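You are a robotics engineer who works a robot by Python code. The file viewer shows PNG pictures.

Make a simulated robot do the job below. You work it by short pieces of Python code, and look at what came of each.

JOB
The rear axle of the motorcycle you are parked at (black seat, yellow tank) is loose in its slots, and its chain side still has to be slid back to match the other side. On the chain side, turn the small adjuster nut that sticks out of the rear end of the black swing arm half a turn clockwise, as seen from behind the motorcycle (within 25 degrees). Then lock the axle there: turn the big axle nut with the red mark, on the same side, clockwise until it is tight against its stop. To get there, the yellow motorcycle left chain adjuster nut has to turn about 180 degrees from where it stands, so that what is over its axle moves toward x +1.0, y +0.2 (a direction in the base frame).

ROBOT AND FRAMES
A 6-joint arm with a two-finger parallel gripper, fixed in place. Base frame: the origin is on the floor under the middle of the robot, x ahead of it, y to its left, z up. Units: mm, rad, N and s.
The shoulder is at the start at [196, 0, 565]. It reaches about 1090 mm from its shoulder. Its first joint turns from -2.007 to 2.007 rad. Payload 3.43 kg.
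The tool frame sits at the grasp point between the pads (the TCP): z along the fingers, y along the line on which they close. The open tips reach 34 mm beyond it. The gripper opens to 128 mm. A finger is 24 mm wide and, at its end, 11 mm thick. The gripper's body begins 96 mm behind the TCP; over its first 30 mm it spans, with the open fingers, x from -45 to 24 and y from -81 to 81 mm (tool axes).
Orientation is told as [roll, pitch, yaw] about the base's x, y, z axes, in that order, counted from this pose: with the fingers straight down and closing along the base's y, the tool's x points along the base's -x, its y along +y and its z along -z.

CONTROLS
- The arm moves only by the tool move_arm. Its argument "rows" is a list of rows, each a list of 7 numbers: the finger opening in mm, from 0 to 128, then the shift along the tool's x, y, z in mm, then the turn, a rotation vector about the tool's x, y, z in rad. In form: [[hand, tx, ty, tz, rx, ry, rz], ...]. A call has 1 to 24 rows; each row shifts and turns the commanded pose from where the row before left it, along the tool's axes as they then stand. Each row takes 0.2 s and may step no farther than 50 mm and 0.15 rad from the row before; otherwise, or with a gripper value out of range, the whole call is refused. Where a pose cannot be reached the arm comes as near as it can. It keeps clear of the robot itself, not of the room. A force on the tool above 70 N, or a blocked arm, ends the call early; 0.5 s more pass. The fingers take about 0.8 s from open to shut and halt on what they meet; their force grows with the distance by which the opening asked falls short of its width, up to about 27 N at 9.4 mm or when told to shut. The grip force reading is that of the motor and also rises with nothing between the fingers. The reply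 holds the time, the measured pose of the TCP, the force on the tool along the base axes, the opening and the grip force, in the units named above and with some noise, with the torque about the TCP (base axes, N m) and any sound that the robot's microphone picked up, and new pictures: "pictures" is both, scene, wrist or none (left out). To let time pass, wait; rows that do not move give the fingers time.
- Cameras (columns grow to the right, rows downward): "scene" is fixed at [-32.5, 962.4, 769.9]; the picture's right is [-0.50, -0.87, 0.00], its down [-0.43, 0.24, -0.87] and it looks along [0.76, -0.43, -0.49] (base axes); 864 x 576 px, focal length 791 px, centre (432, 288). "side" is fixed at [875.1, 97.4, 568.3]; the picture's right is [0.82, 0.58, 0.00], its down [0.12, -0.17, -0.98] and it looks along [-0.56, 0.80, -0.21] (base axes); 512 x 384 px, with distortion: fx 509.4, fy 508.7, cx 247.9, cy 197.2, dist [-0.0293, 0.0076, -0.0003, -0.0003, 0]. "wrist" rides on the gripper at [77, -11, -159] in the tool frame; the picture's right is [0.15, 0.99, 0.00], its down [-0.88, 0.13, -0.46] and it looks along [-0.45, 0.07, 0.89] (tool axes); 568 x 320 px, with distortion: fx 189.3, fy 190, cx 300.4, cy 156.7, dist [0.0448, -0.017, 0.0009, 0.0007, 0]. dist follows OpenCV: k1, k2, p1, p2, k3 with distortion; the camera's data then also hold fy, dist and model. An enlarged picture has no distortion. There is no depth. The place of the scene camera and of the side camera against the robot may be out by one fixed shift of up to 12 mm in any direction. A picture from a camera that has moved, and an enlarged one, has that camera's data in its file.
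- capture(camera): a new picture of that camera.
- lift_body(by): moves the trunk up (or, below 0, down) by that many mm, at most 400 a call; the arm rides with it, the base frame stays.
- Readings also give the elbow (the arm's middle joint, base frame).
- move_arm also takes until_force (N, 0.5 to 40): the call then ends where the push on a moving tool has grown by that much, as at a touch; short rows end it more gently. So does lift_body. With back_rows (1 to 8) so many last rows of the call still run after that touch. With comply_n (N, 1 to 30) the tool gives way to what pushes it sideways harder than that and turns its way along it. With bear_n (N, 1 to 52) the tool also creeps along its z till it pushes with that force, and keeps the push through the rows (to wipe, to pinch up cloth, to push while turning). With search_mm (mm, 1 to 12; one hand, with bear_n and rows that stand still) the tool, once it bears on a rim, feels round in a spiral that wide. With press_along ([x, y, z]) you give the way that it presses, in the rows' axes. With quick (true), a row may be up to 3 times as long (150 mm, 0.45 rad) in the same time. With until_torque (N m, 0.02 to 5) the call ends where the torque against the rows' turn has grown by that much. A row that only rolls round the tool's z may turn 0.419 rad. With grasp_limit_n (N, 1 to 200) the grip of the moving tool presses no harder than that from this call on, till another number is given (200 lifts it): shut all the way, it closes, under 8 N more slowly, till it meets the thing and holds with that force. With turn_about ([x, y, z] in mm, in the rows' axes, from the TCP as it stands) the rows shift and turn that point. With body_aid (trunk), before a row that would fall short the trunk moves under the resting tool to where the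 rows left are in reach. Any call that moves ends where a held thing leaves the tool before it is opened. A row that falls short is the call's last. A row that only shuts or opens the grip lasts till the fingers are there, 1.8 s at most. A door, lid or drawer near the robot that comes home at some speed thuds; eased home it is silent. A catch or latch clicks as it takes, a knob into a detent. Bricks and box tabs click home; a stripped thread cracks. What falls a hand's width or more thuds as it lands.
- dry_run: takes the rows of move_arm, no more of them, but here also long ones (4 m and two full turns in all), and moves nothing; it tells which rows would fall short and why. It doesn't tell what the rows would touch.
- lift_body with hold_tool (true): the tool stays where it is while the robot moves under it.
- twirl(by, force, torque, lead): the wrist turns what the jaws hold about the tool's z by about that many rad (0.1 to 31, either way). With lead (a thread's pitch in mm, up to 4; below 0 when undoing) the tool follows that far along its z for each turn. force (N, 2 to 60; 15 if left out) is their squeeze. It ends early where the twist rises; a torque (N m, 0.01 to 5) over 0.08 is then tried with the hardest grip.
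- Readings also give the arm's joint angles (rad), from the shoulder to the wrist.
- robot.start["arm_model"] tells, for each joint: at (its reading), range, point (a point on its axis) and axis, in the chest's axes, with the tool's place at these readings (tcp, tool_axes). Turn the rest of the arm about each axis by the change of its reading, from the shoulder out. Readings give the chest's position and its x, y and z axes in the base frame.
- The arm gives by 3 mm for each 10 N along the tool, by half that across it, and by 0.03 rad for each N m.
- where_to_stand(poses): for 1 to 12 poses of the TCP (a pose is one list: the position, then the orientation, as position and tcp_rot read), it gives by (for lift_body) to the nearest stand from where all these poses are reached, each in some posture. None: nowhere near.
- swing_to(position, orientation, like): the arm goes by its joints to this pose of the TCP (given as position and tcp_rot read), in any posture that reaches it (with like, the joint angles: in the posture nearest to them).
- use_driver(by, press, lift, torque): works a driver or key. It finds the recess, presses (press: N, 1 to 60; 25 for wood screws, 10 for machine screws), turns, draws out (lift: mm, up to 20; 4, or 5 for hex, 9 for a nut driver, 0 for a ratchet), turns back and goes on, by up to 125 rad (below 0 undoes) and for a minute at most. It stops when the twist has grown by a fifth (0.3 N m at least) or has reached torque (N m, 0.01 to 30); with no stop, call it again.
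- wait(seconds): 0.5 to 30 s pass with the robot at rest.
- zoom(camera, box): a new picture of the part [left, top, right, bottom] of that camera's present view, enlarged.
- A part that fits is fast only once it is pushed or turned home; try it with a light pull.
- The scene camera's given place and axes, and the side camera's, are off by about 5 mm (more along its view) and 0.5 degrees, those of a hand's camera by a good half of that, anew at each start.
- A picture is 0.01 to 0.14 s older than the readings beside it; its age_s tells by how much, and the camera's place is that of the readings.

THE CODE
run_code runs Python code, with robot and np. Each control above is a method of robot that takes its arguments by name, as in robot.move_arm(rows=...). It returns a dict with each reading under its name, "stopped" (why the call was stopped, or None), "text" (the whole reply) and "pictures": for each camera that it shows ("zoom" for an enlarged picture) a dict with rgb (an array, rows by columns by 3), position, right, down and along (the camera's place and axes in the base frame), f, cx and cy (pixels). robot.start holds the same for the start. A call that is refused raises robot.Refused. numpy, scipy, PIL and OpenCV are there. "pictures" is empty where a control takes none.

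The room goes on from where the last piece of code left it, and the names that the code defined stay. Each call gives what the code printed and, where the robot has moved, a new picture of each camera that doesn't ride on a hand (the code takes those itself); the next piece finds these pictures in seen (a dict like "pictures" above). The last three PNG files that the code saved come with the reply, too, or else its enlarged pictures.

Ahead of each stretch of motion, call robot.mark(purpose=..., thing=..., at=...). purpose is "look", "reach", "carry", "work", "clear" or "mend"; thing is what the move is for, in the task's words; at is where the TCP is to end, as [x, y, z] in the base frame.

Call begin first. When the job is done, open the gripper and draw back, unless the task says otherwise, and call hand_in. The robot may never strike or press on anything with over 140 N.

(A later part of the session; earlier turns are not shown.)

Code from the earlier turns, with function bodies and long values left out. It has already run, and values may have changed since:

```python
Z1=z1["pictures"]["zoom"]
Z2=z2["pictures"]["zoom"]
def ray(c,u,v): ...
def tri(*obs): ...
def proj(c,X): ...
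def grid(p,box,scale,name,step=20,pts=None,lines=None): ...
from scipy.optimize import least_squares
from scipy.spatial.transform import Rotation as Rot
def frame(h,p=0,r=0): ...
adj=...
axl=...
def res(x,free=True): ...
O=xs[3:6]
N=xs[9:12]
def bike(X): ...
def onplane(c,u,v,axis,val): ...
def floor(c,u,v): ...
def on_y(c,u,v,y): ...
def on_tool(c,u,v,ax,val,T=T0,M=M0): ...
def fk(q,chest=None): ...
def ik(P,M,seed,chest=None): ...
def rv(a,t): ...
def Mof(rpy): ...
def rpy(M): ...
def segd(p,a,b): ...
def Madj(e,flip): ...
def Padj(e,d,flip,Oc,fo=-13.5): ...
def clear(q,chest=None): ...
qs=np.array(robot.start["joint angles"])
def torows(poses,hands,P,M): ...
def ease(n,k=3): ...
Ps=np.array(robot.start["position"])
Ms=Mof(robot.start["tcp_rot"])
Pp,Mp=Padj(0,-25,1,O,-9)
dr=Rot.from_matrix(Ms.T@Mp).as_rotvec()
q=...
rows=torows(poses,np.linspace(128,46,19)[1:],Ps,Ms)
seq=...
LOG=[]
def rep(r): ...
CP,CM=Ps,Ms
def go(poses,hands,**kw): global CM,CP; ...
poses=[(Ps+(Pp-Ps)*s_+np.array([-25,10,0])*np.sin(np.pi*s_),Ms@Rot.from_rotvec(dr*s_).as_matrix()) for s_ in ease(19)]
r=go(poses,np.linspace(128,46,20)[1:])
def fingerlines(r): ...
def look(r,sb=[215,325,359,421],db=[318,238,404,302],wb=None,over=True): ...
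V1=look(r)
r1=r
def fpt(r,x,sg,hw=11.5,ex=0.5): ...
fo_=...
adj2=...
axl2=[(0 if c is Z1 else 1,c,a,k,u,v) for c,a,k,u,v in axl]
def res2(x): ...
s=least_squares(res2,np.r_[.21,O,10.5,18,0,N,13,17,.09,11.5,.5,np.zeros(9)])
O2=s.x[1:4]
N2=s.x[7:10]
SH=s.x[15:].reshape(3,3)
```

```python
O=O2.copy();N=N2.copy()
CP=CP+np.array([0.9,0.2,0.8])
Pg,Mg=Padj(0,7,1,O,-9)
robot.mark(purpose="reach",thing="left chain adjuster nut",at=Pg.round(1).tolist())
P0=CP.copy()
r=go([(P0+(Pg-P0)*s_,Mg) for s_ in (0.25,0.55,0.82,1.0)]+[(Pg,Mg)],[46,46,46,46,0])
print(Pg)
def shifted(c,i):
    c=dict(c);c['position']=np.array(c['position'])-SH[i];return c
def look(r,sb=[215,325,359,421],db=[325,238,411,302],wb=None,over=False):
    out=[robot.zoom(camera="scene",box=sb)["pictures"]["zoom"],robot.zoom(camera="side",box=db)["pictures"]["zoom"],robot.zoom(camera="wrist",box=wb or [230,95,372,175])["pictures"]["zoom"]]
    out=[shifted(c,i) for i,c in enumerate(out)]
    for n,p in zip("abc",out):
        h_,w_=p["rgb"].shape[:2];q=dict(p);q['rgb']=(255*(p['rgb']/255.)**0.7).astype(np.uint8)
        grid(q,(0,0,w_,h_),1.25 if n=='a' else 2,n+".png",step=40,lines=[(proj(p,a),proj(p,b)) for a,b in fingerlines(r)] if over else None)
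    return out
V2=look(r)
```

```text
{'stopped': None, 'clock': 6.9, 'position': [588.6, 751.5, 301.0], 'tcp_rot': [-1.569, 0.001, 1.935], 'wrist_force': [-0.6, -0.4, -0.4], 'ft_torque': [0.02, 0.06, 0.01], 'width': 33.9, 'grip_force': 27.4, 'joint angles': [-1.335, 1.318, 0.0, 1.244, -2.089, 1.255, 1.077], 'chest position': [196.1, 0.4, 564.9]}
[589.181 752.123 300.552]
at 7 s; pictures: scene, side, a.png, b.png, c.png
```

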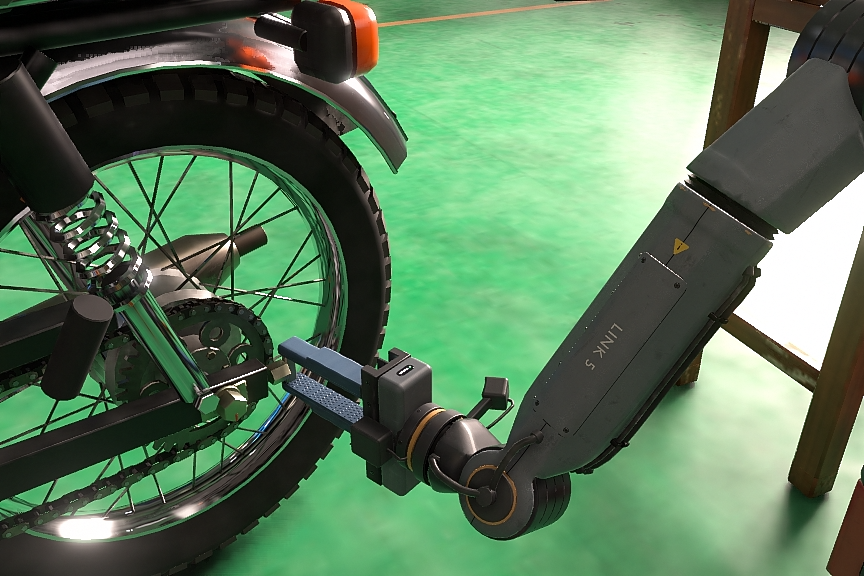

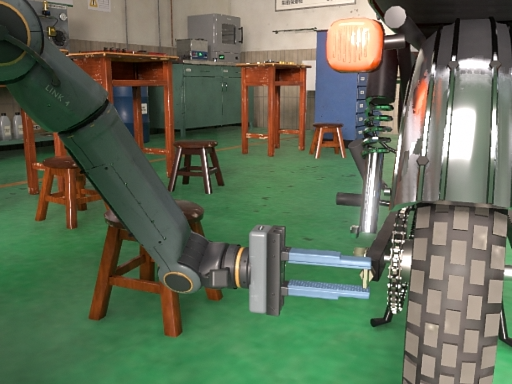

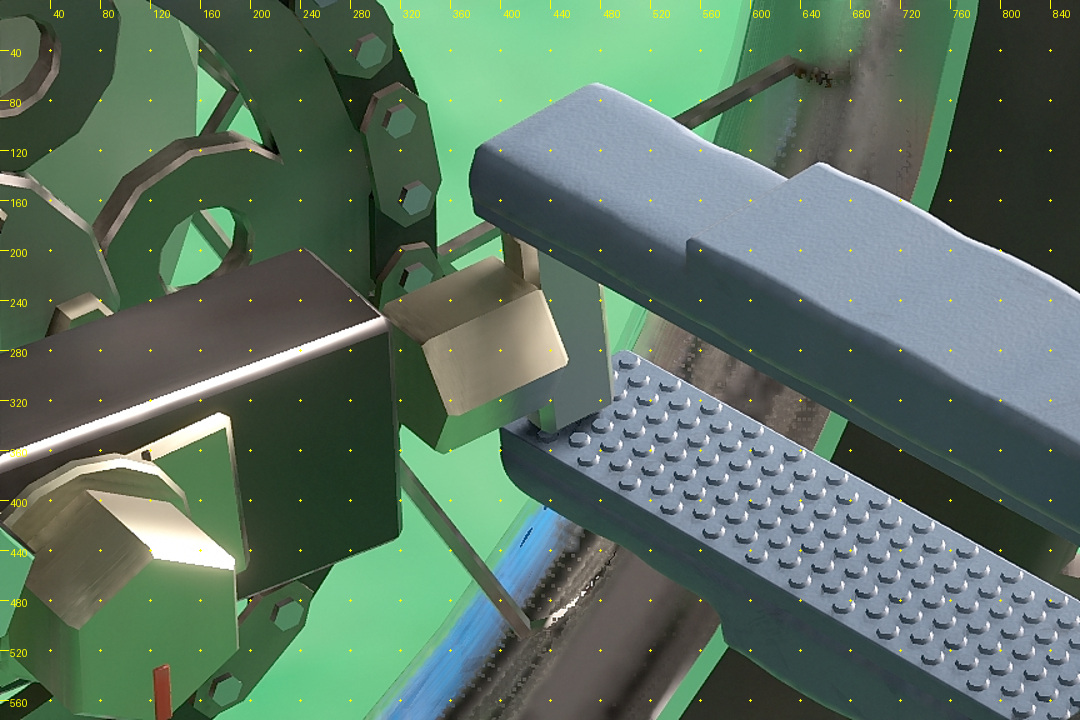

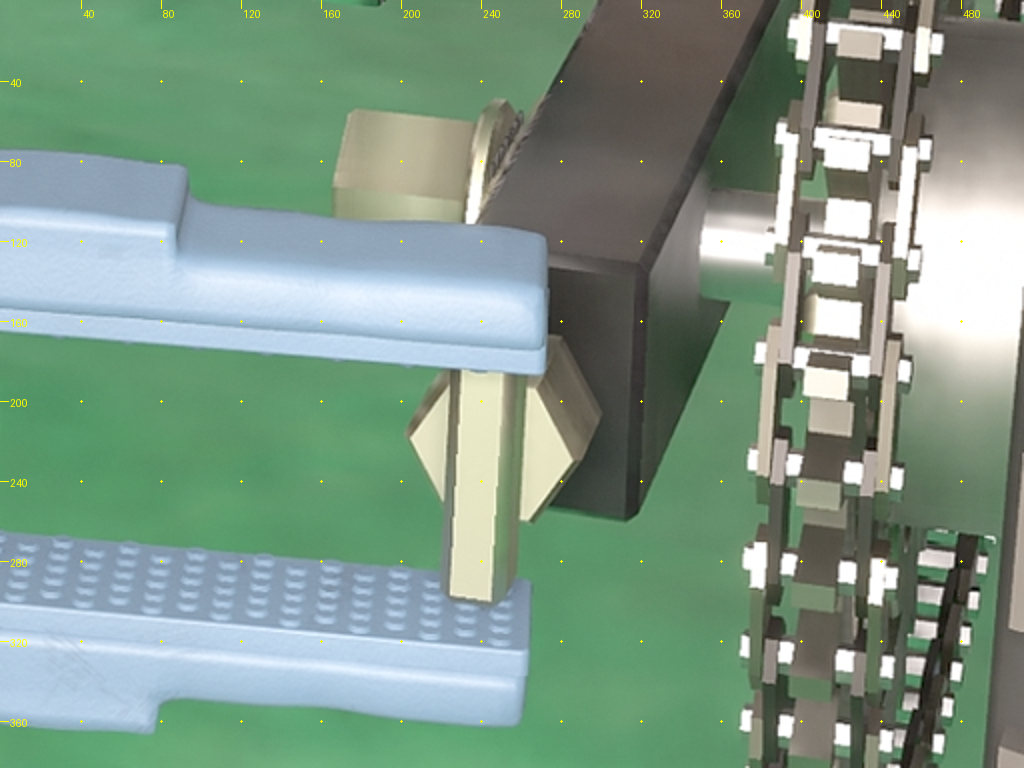

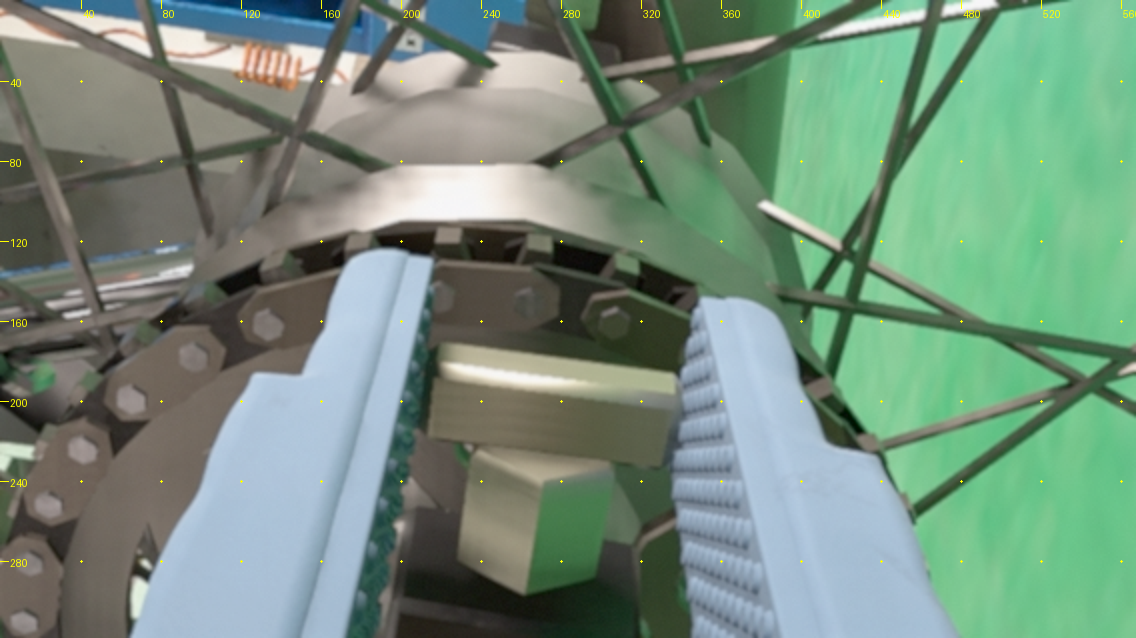

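```python
poses=[Padj(48*s_,7,1,O,-9) for s_ in ease(10,2.5)]
robot.mark(purpose="work",thing="left chain adjuster nut",at=poses[-1][0].round(1).tolist())
r=go(poses,0,until_force=20)
print(poses[-1][0],rpy(poses[-1][1]))
V3=look(r)
```

```text
{'stopped': None, 'clock': 9.3, 'position': [597.5, 754.7, 321.0], 'tcp_rot': [-0.731, -0.11, 1.893], 'wrist_force': [0.2, -0.1, -4.0], 'ft_torque': [-0.36, 0.06, 0.25], 'width': 33.9, 'grip_force': 27.5, 'joint angles': [-1.22, 1.025, 0.0, 1.255, -1.079, 0.564, 0.23], 'chest position': [196.0, 0.4, 565.0]}
[597.808 753.975 320.369] [-0.739 -0.117  1.888]
at 9 s; pictures: scene, side, a.png, b.png, c.png
```

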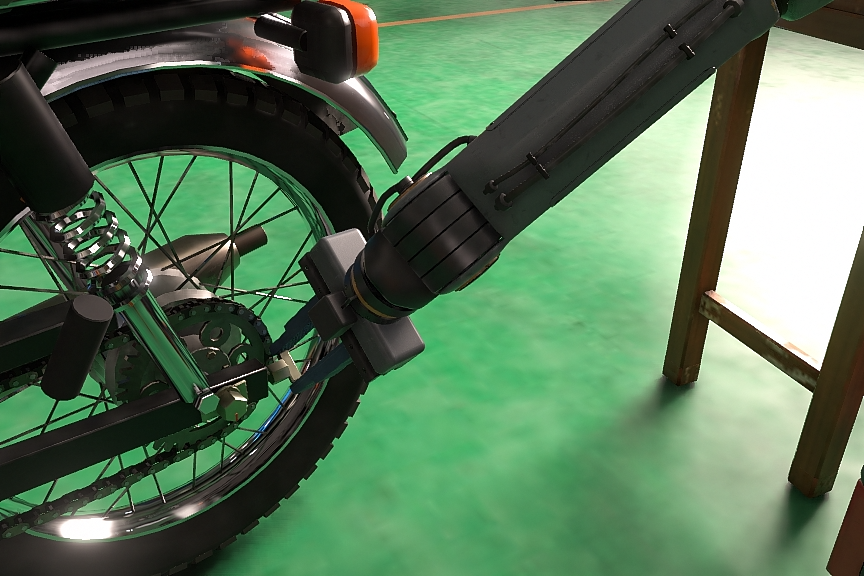

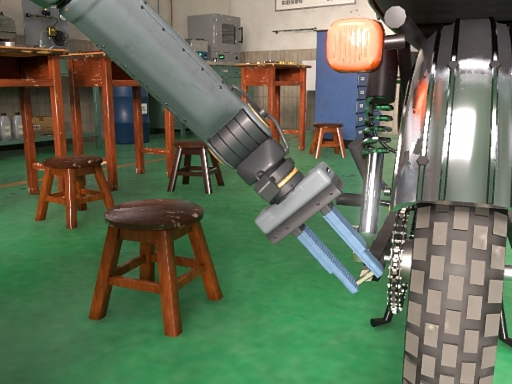

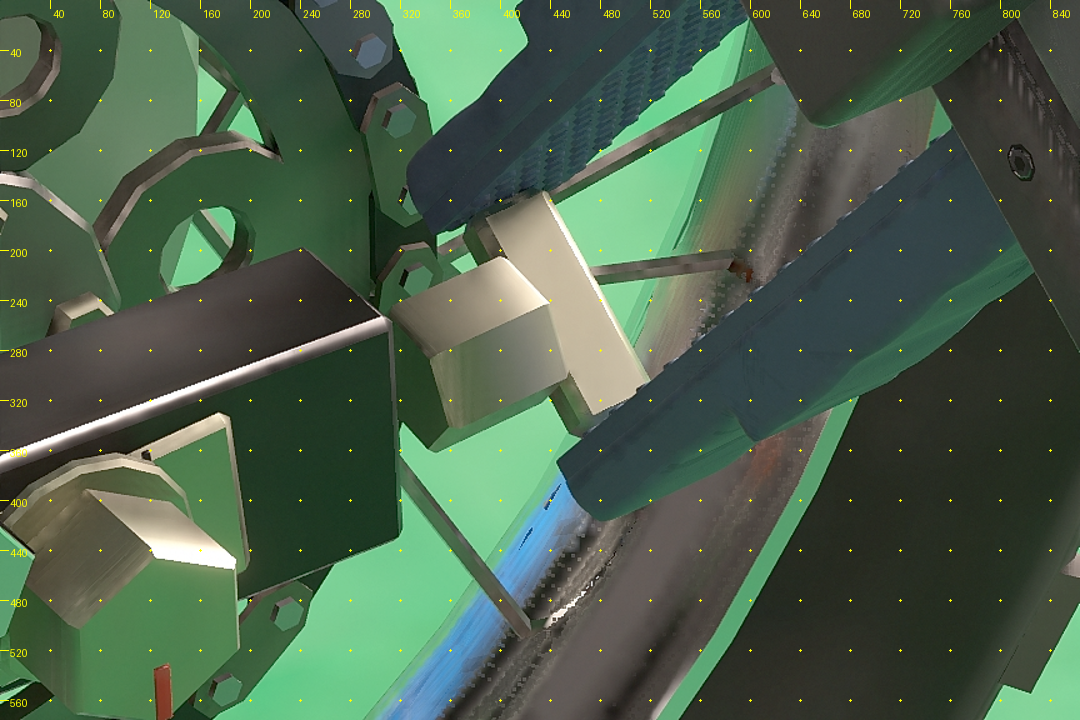

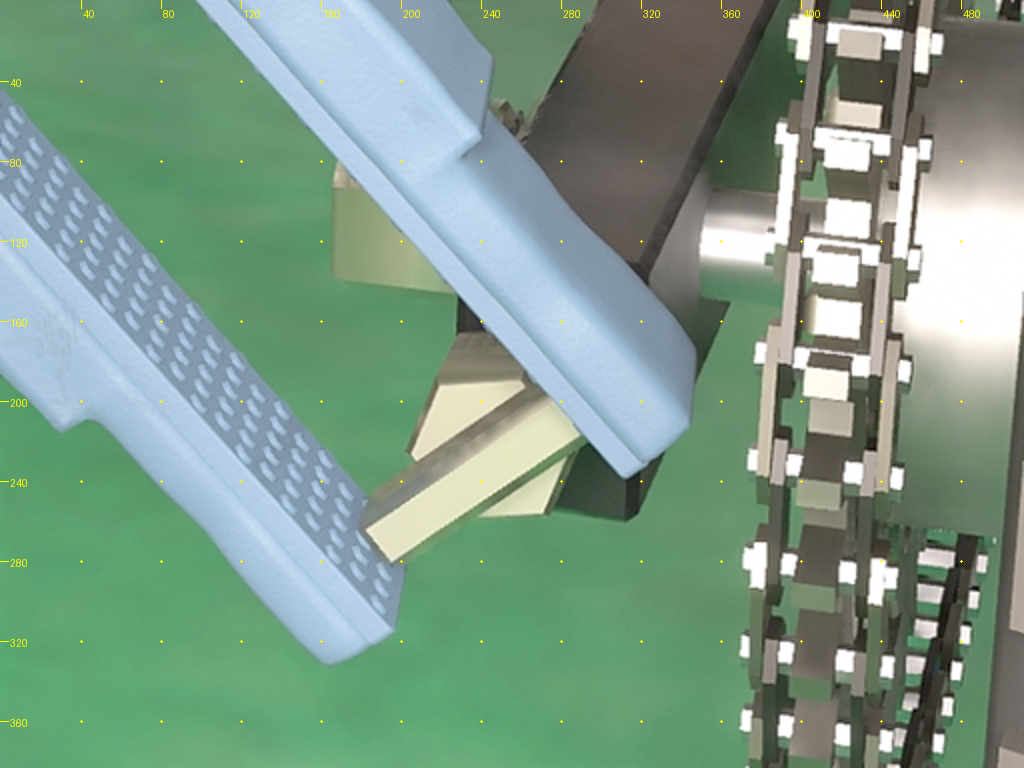

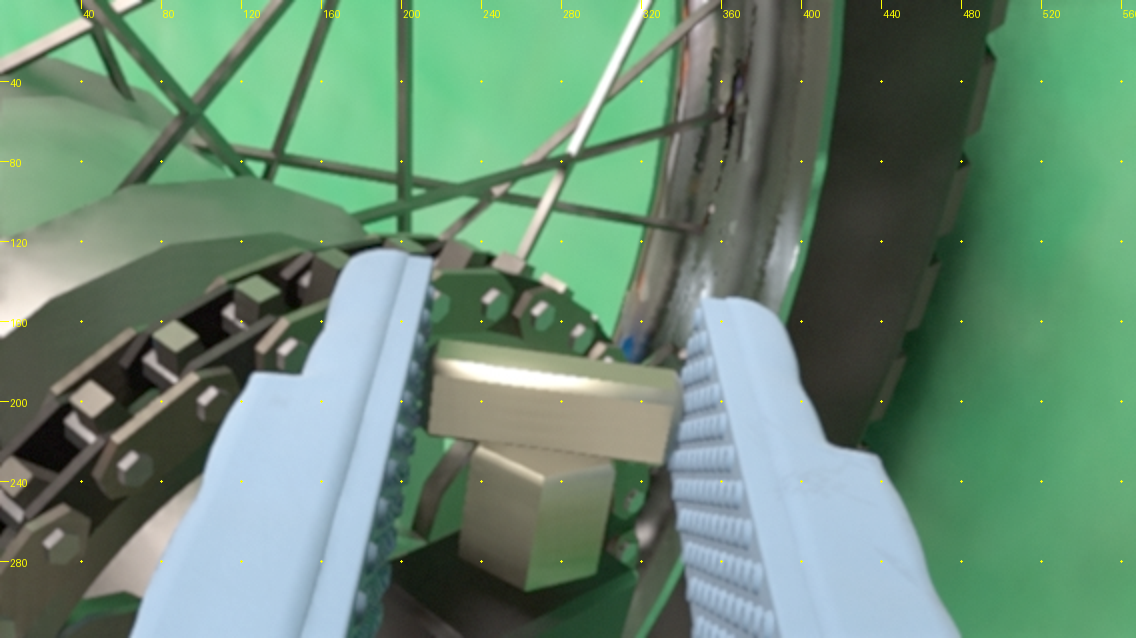

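```python
def wingangle(c,p1,p2):
    a=onplane(c,*p1,1,-12);b=onplane(c,*p2,1,-12);d=b-a;return np.degrees(np.arctan2(d[0],d[2]))
print("start",wingangle(shifted(Z2,1),(224.5,315),(230,196)),"now",wingangle(V3[1],(196,281),(290,217)))
ss=ease(14,2.5)
poses=[(CP,CM)]+[Padj(48-90*s_,7+6*max(0,(s_-.6)/.4),1,O,-9-5.8*min(1,s_/.7)) for s_ in ss]
hands=[43]+[43 if s_<.6 else 35 if s_<.75 else 27 for s_ in ss]
robot.mark(purpose="reach",thing="left chain adjuster nut",at=poses[-1][0].round(1).tolist())
r=go(poses,hands)
print(poses[-1][0],rpy(poses[-1][1]))
V4=look(r)
```

```text
start -0.27499193019546114 now 47.473495227545726
{'stopped': None, 'clock': 14.1, 'position': [599.9, 749.4, 287.3], 'tcp_rot': [-2.297, 0.104, 1.898], 'wrist_force': [0.2, -0.2, -0.7], 'ft_torque': [0.0, -0.07, 0.02], 'width': 26.8, 'grip_force': 0.1, 'joint angles': [-1.239, 1.913, 0.0, 0.429, -2.557, 1.663, 0.878], 'chest position': [196.0, 0.3, 565.0]}
[601.204 749.731 286.673] [-2.298  0.105  1.899]
at 14 s; pictures: scene, side, a.png, b.png, c.png
```

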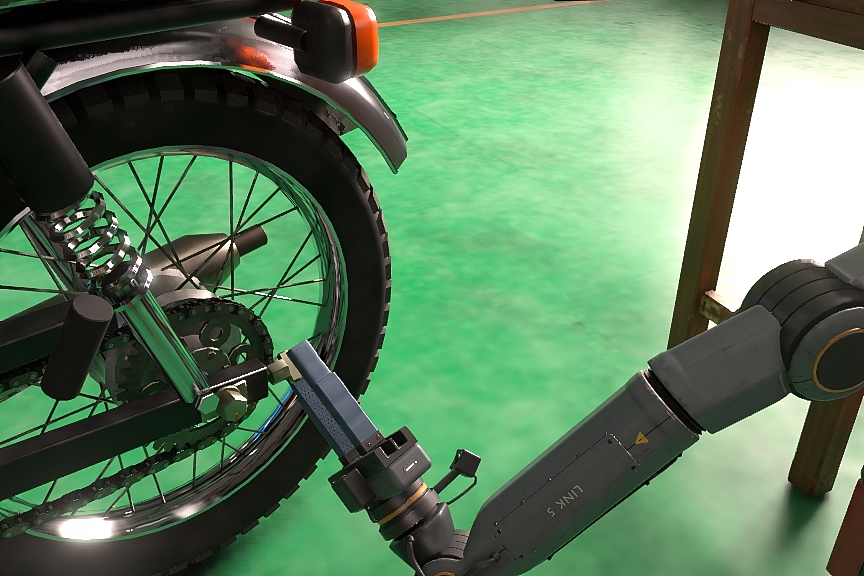

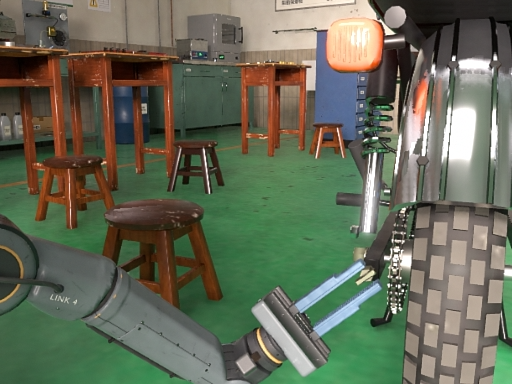

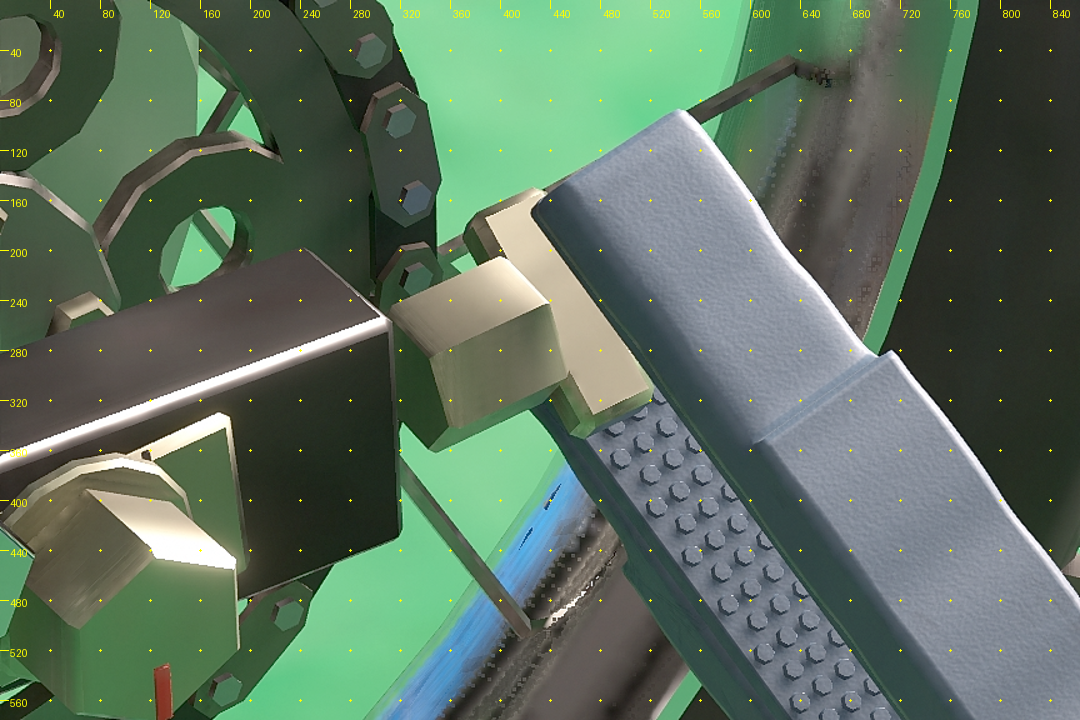

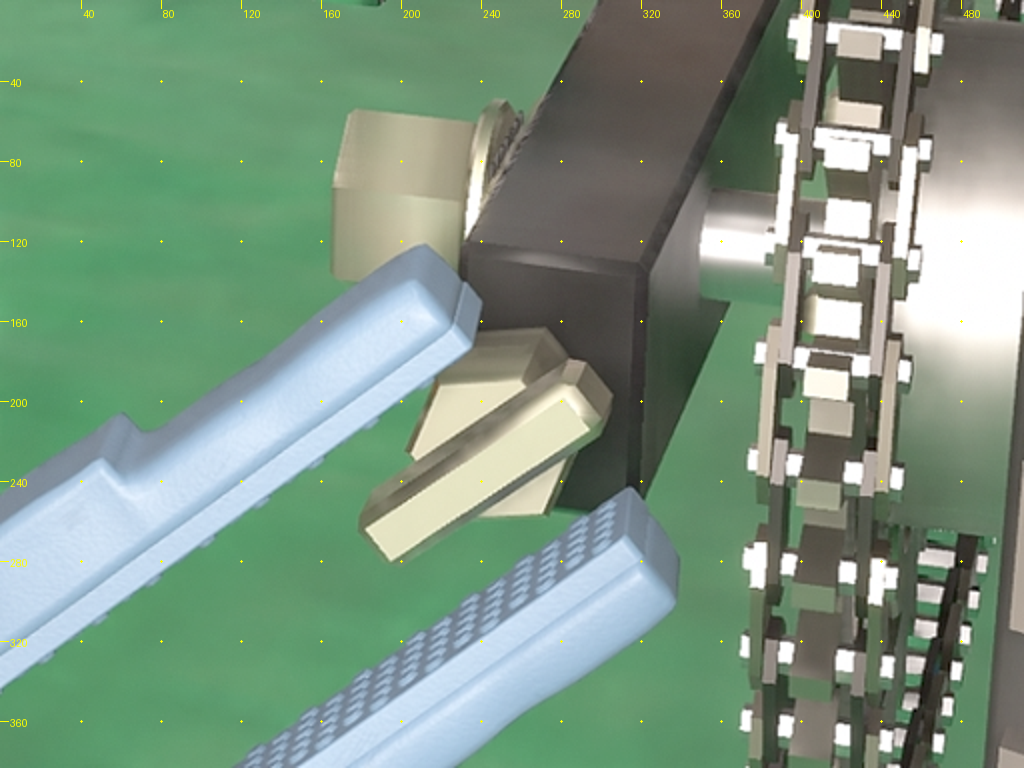

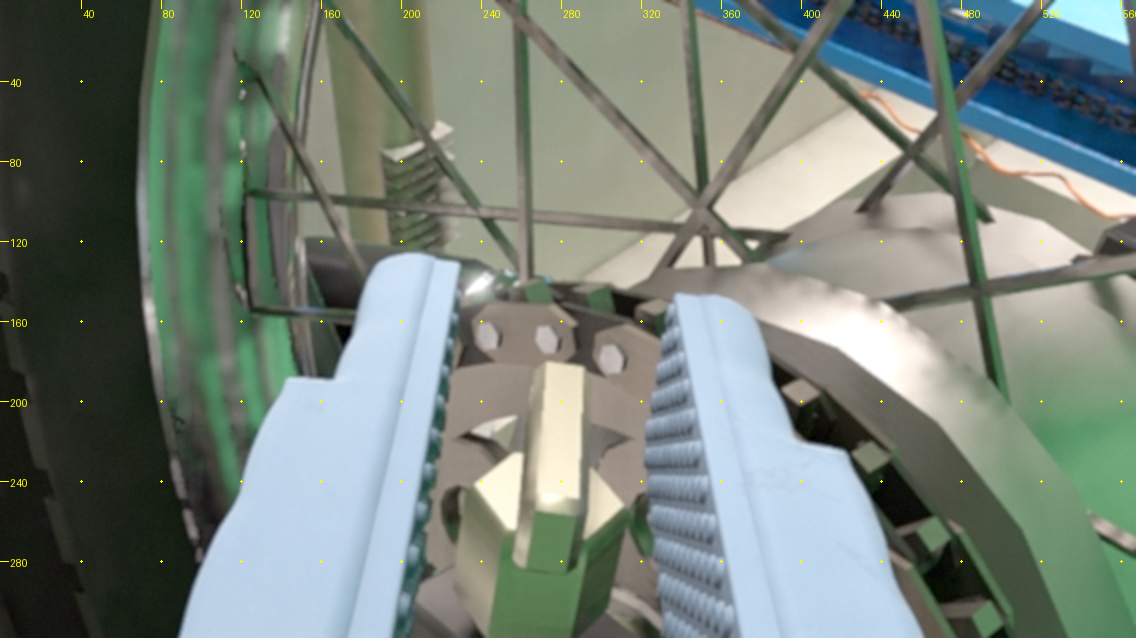

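```python
poses=[Padj(-42+90*s_,13,1,O,-14.8) for s_ in ease(16,3)]
robot.mark(purpose="work",thing="left chain adjuster nut",at=poses[-1][0].round(1).tolist())
r=go([(CP,CM)],0)
if 5<r["width"]<10 and np.linalg.norm(r["wrist_force"])<12:
    r=go(poses,0,until_force=20)
    print(poses[-1][0],rpy(poses[-1][1]))
V5=look(r)
```

```text
{'stopped': None, 'clock': 14.8, 'position': [600.9, 749.3, 286.8], 'tcp_rot': [-2.292, 0.105, 1.9], 'wrist_force': [4.0, 3.0, -0.8], 'ft_torque': [-0.03, 0.04, 0.15], 'width': 7.8, 'grip_force': 26.6, 'joint angles': [-1.237, 1.911, 0.0, 0.433, -2.557, 1.662, 0.88], 'chest position': [196.1, 0.4, 565.0]}
['mean force: [1.97, 1.57, -0.38]']
{'stopped': None, 'clock': 18.4, 'position': [602.2, 749.8, 313.6], 'tcp_rot': [-0.735, -0.108, 1.885], 'wrist_force': [3.4, -0.4, -4.2], 'ft_torque': [-0.34, -0.04, -0.06], 'width': 7.8, 'grip_force': 26.9, 'joint angles': [-1.215, 1.03, 0.0, 1.26, -1.105, 0.56, 0.257], 'chest position': [196.0, 0.4, 565.0]}
[602.705 750.053 315.965] [-0.739 -0.117  1.888]
at 18 s; pictures: scene, side, a.png, b.png, c.png
```

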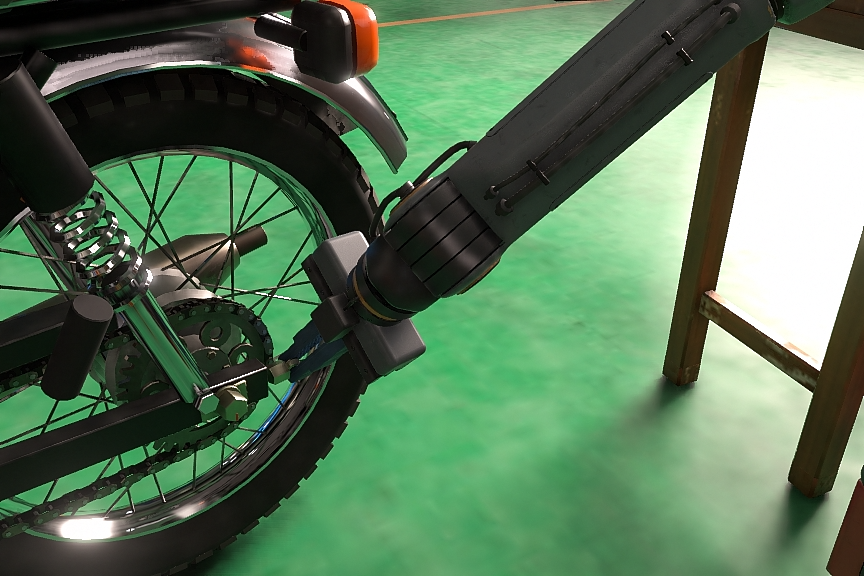

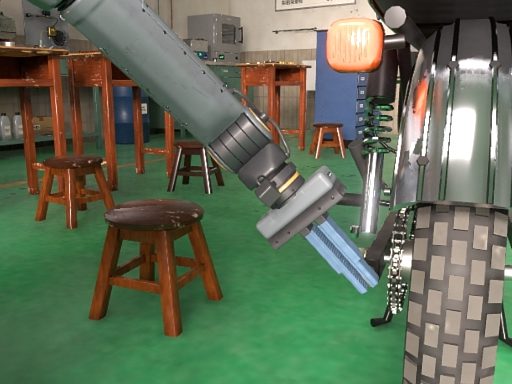

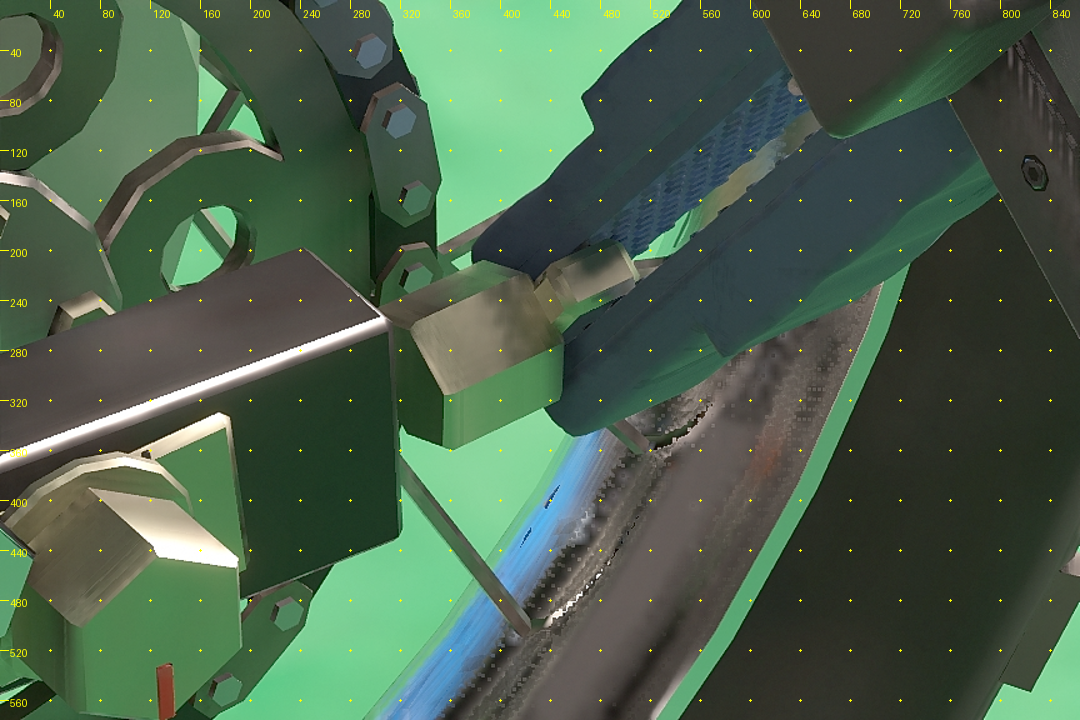

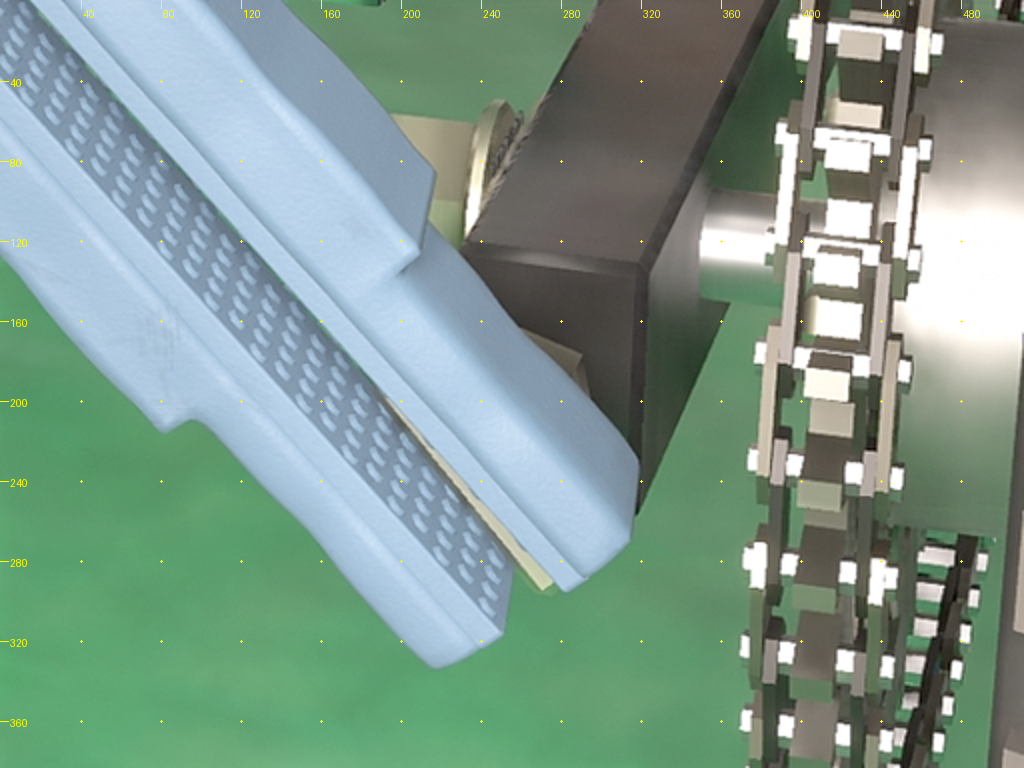

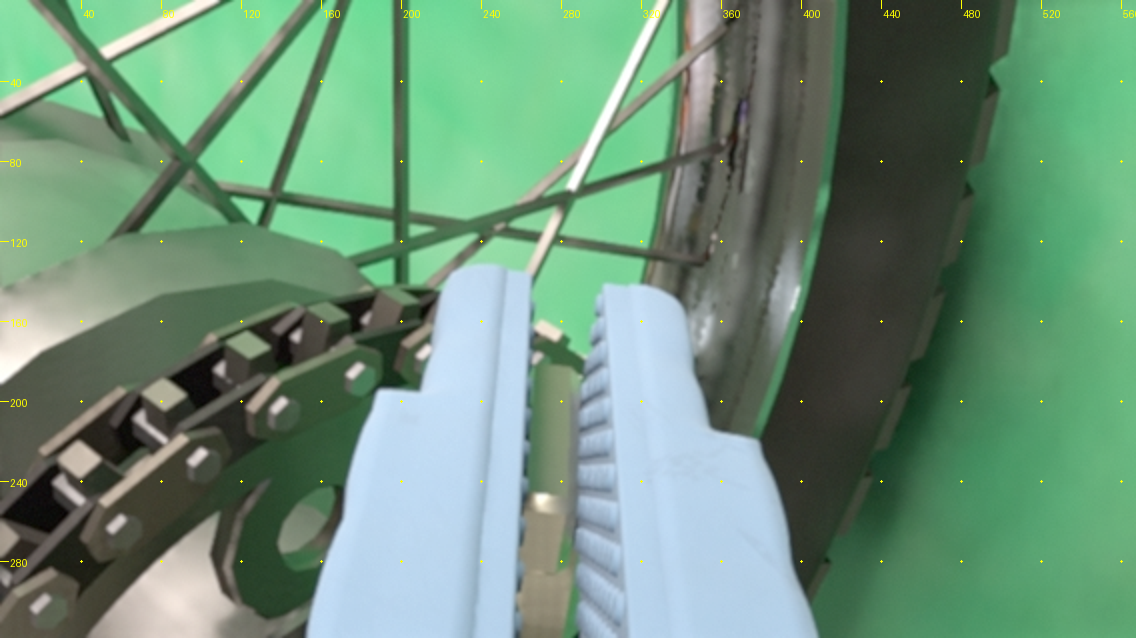

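```python
ss=ease(14,2.5)
poses=[(CP,CM)]+[Padj(48-90*s_,13-6*min(1,s_/.12),1,O,-14.8+5.8*max(0,(s_-.2)/.8)) for s_ in ss]
hands=[28,36]+[44]*13
robot.mark(purpose="reach",thing="left chain adjuster nut",at=poses[-1][0].round(1).tolist())
r=go(poses,hands)
print(poses[-1][0],rpy(poses[-1][1]))
V6=look(r)
```

```text
{'stopped': None, 'clock': 23.9, 'position': [595.1, 753.8, 281.7], 'tcp_rot': [-2.295, 0.108, 1.897], 'wrist_force': [0.2, 0.6, 0.3], 'ft_torque': [0.04, 0.02, 0.0], 'width': 44.0, 'grip_force': 0.2, 'joint angles': [-1.248, 1.979, 0.0, 0.304, -2.555, 1.618, 0.834], 'chest position': [196.0, 0.3, 565.0]}
[595.879 753.56  282.707] [-2.298  0.105  1.899]
at 24 s; pictures: scene, side, a.png, b.png, c.png
```

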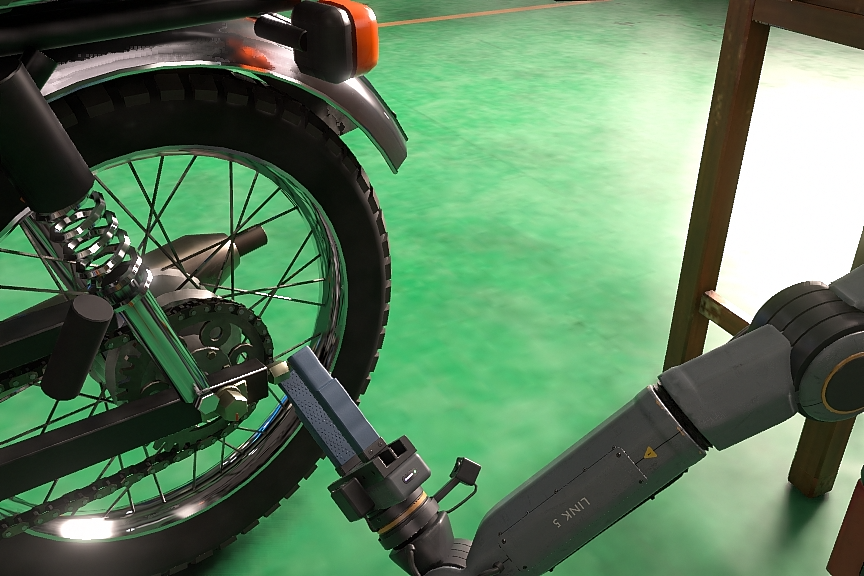

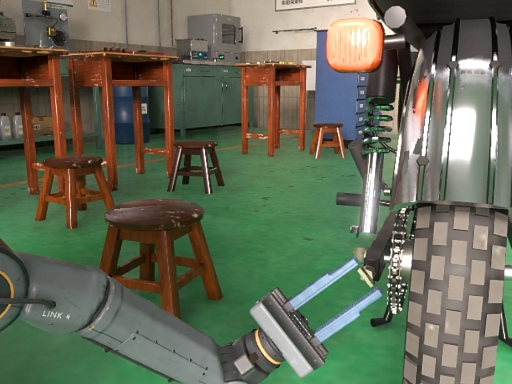

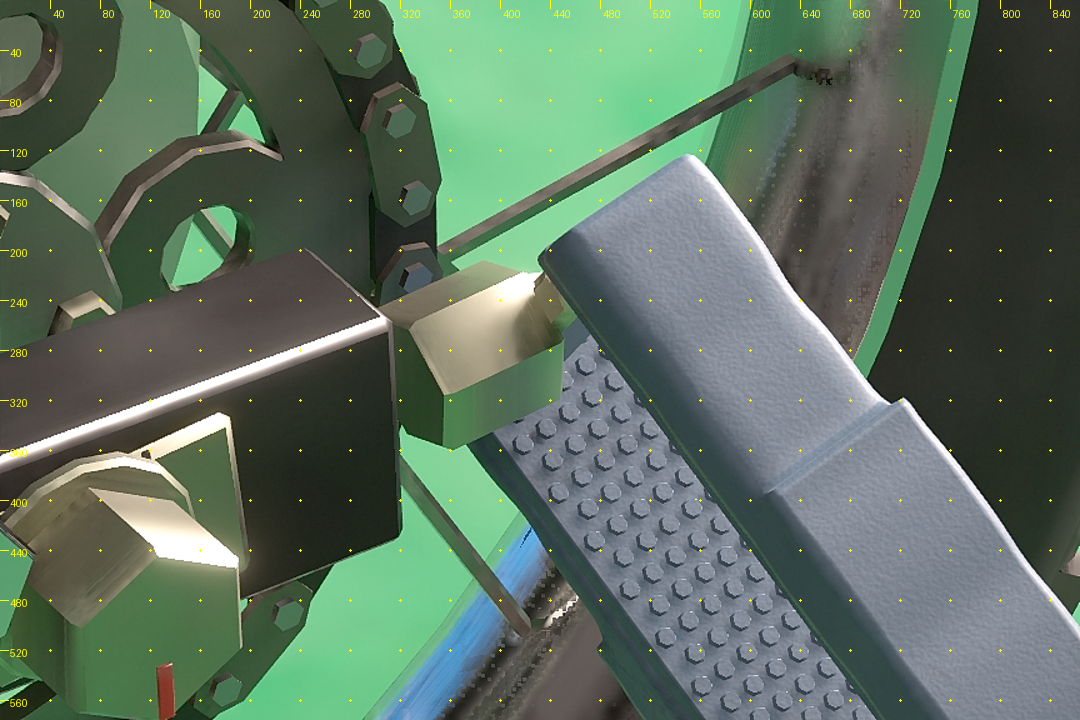

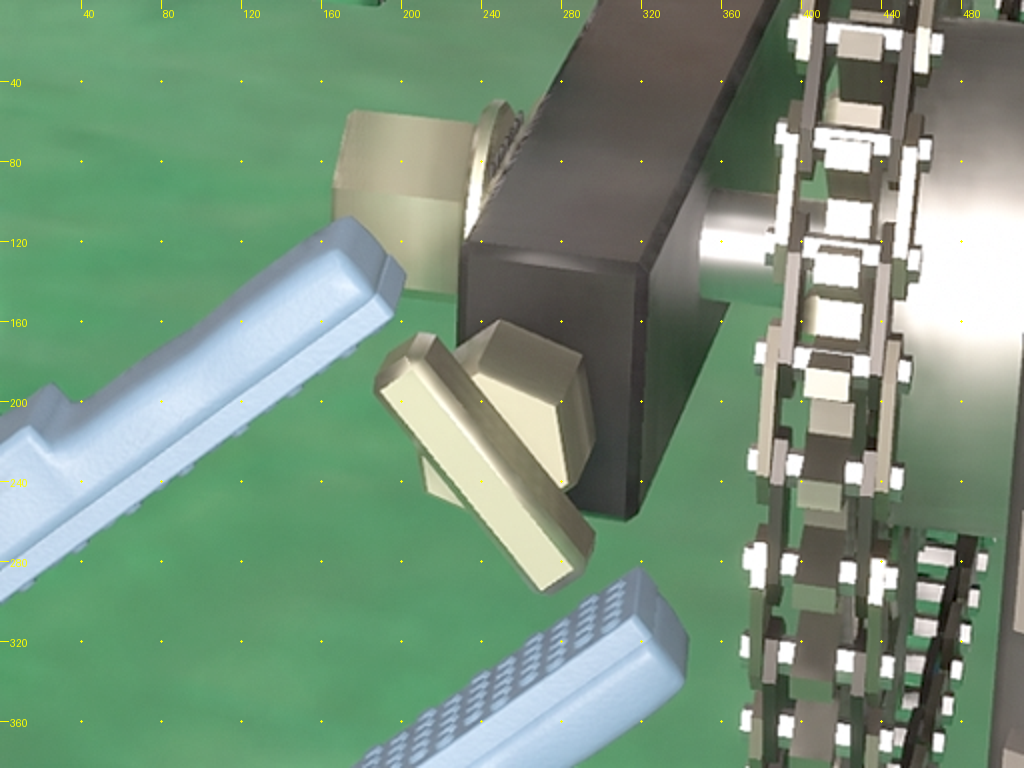

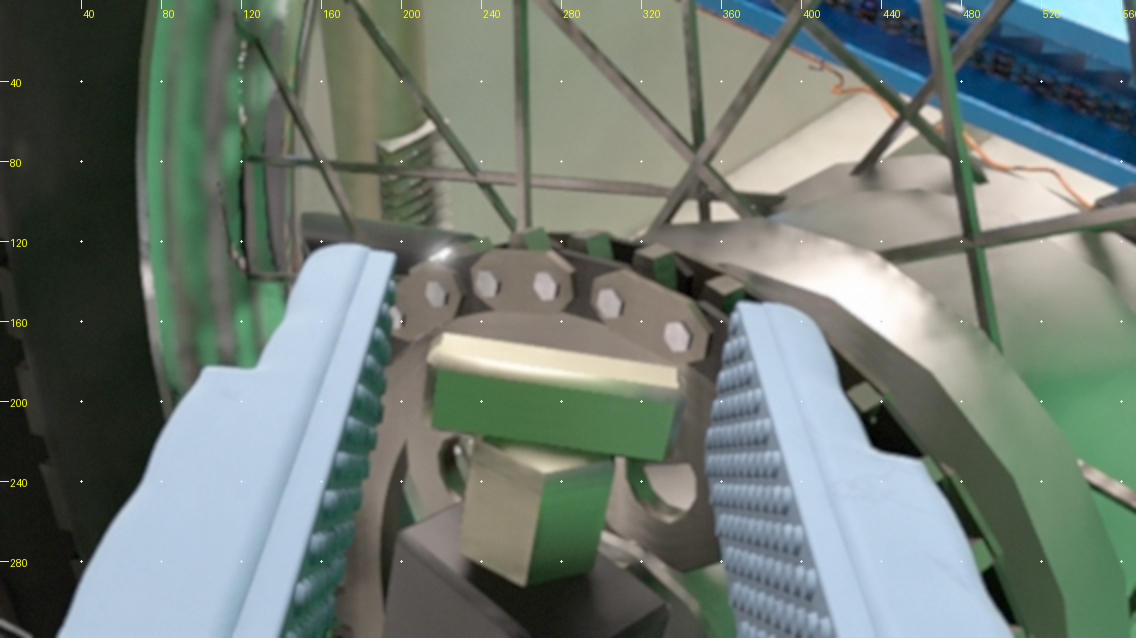

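```python
ang=wingangle(V6[1],(189,196),(270,295));print("angle",ang)
rest=float(np.clip(180.5-ang,40,48))
poses=[Padj(-42+rest*s_,7,1,O,-9) for s_ in ease(10,2.5)]
robot.mark(purpose="work",thing="left chain adjuster nut",at=poses[-1][0].round(1).tolist())
r=go([(CP,CM)],0)
if 31<r["width"]<36 and np.linalg.norm(r["wrist_force"])<12:
    r=go(poses,0,until_force=20)
    print(poses[-1][0],rpy(poses[-1][1]))
V7=look(r,sb=[180,335,324,431])
```

```text
angle 137.2688768370766
{'stopped': None, 'clock': 25.7, 'position': [595.3, 755.3, 282.5], 'tcp_rot': [-2.293, 0.106, 1.902], 'wrist_force': [0.5, 3.2, -0.5], 'ft_torque': [-0.02, 0.14, 0.1], 'width': 33.8, 'grip_force': 27.0, 'joint angles': [-1.246, 2.002, 0.0, 0.26, -2.557, 1.595, 0.831], 'chest position': [195.9, -0.6, 566.9]}
['mean force: [1.66, 2.19, -0.01]']
{'stopped': None, 'clock': 28.0, 'position': [588.3, 752.3, 299.0], 'tcp_rot': [-1.551, -0.003, 1.936], 'wrist_force': [0.0, 1.8, 1.1], 'ft_torque': [0.15, 0.01, 0.1], 'width': 33.8, 'grip_force': 27.4, 'joint angles': [-1.335, 1.314, 0.0, 1.244, -2.08, 1.236, 1.072], 'chest position': [195.8, -0.7, 567.3]}
[589.187 752.125 301.125] [-1.55  -0.003  1.939]
at 28 s; pictures: scene, side, a.png, b.png, c.png
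```

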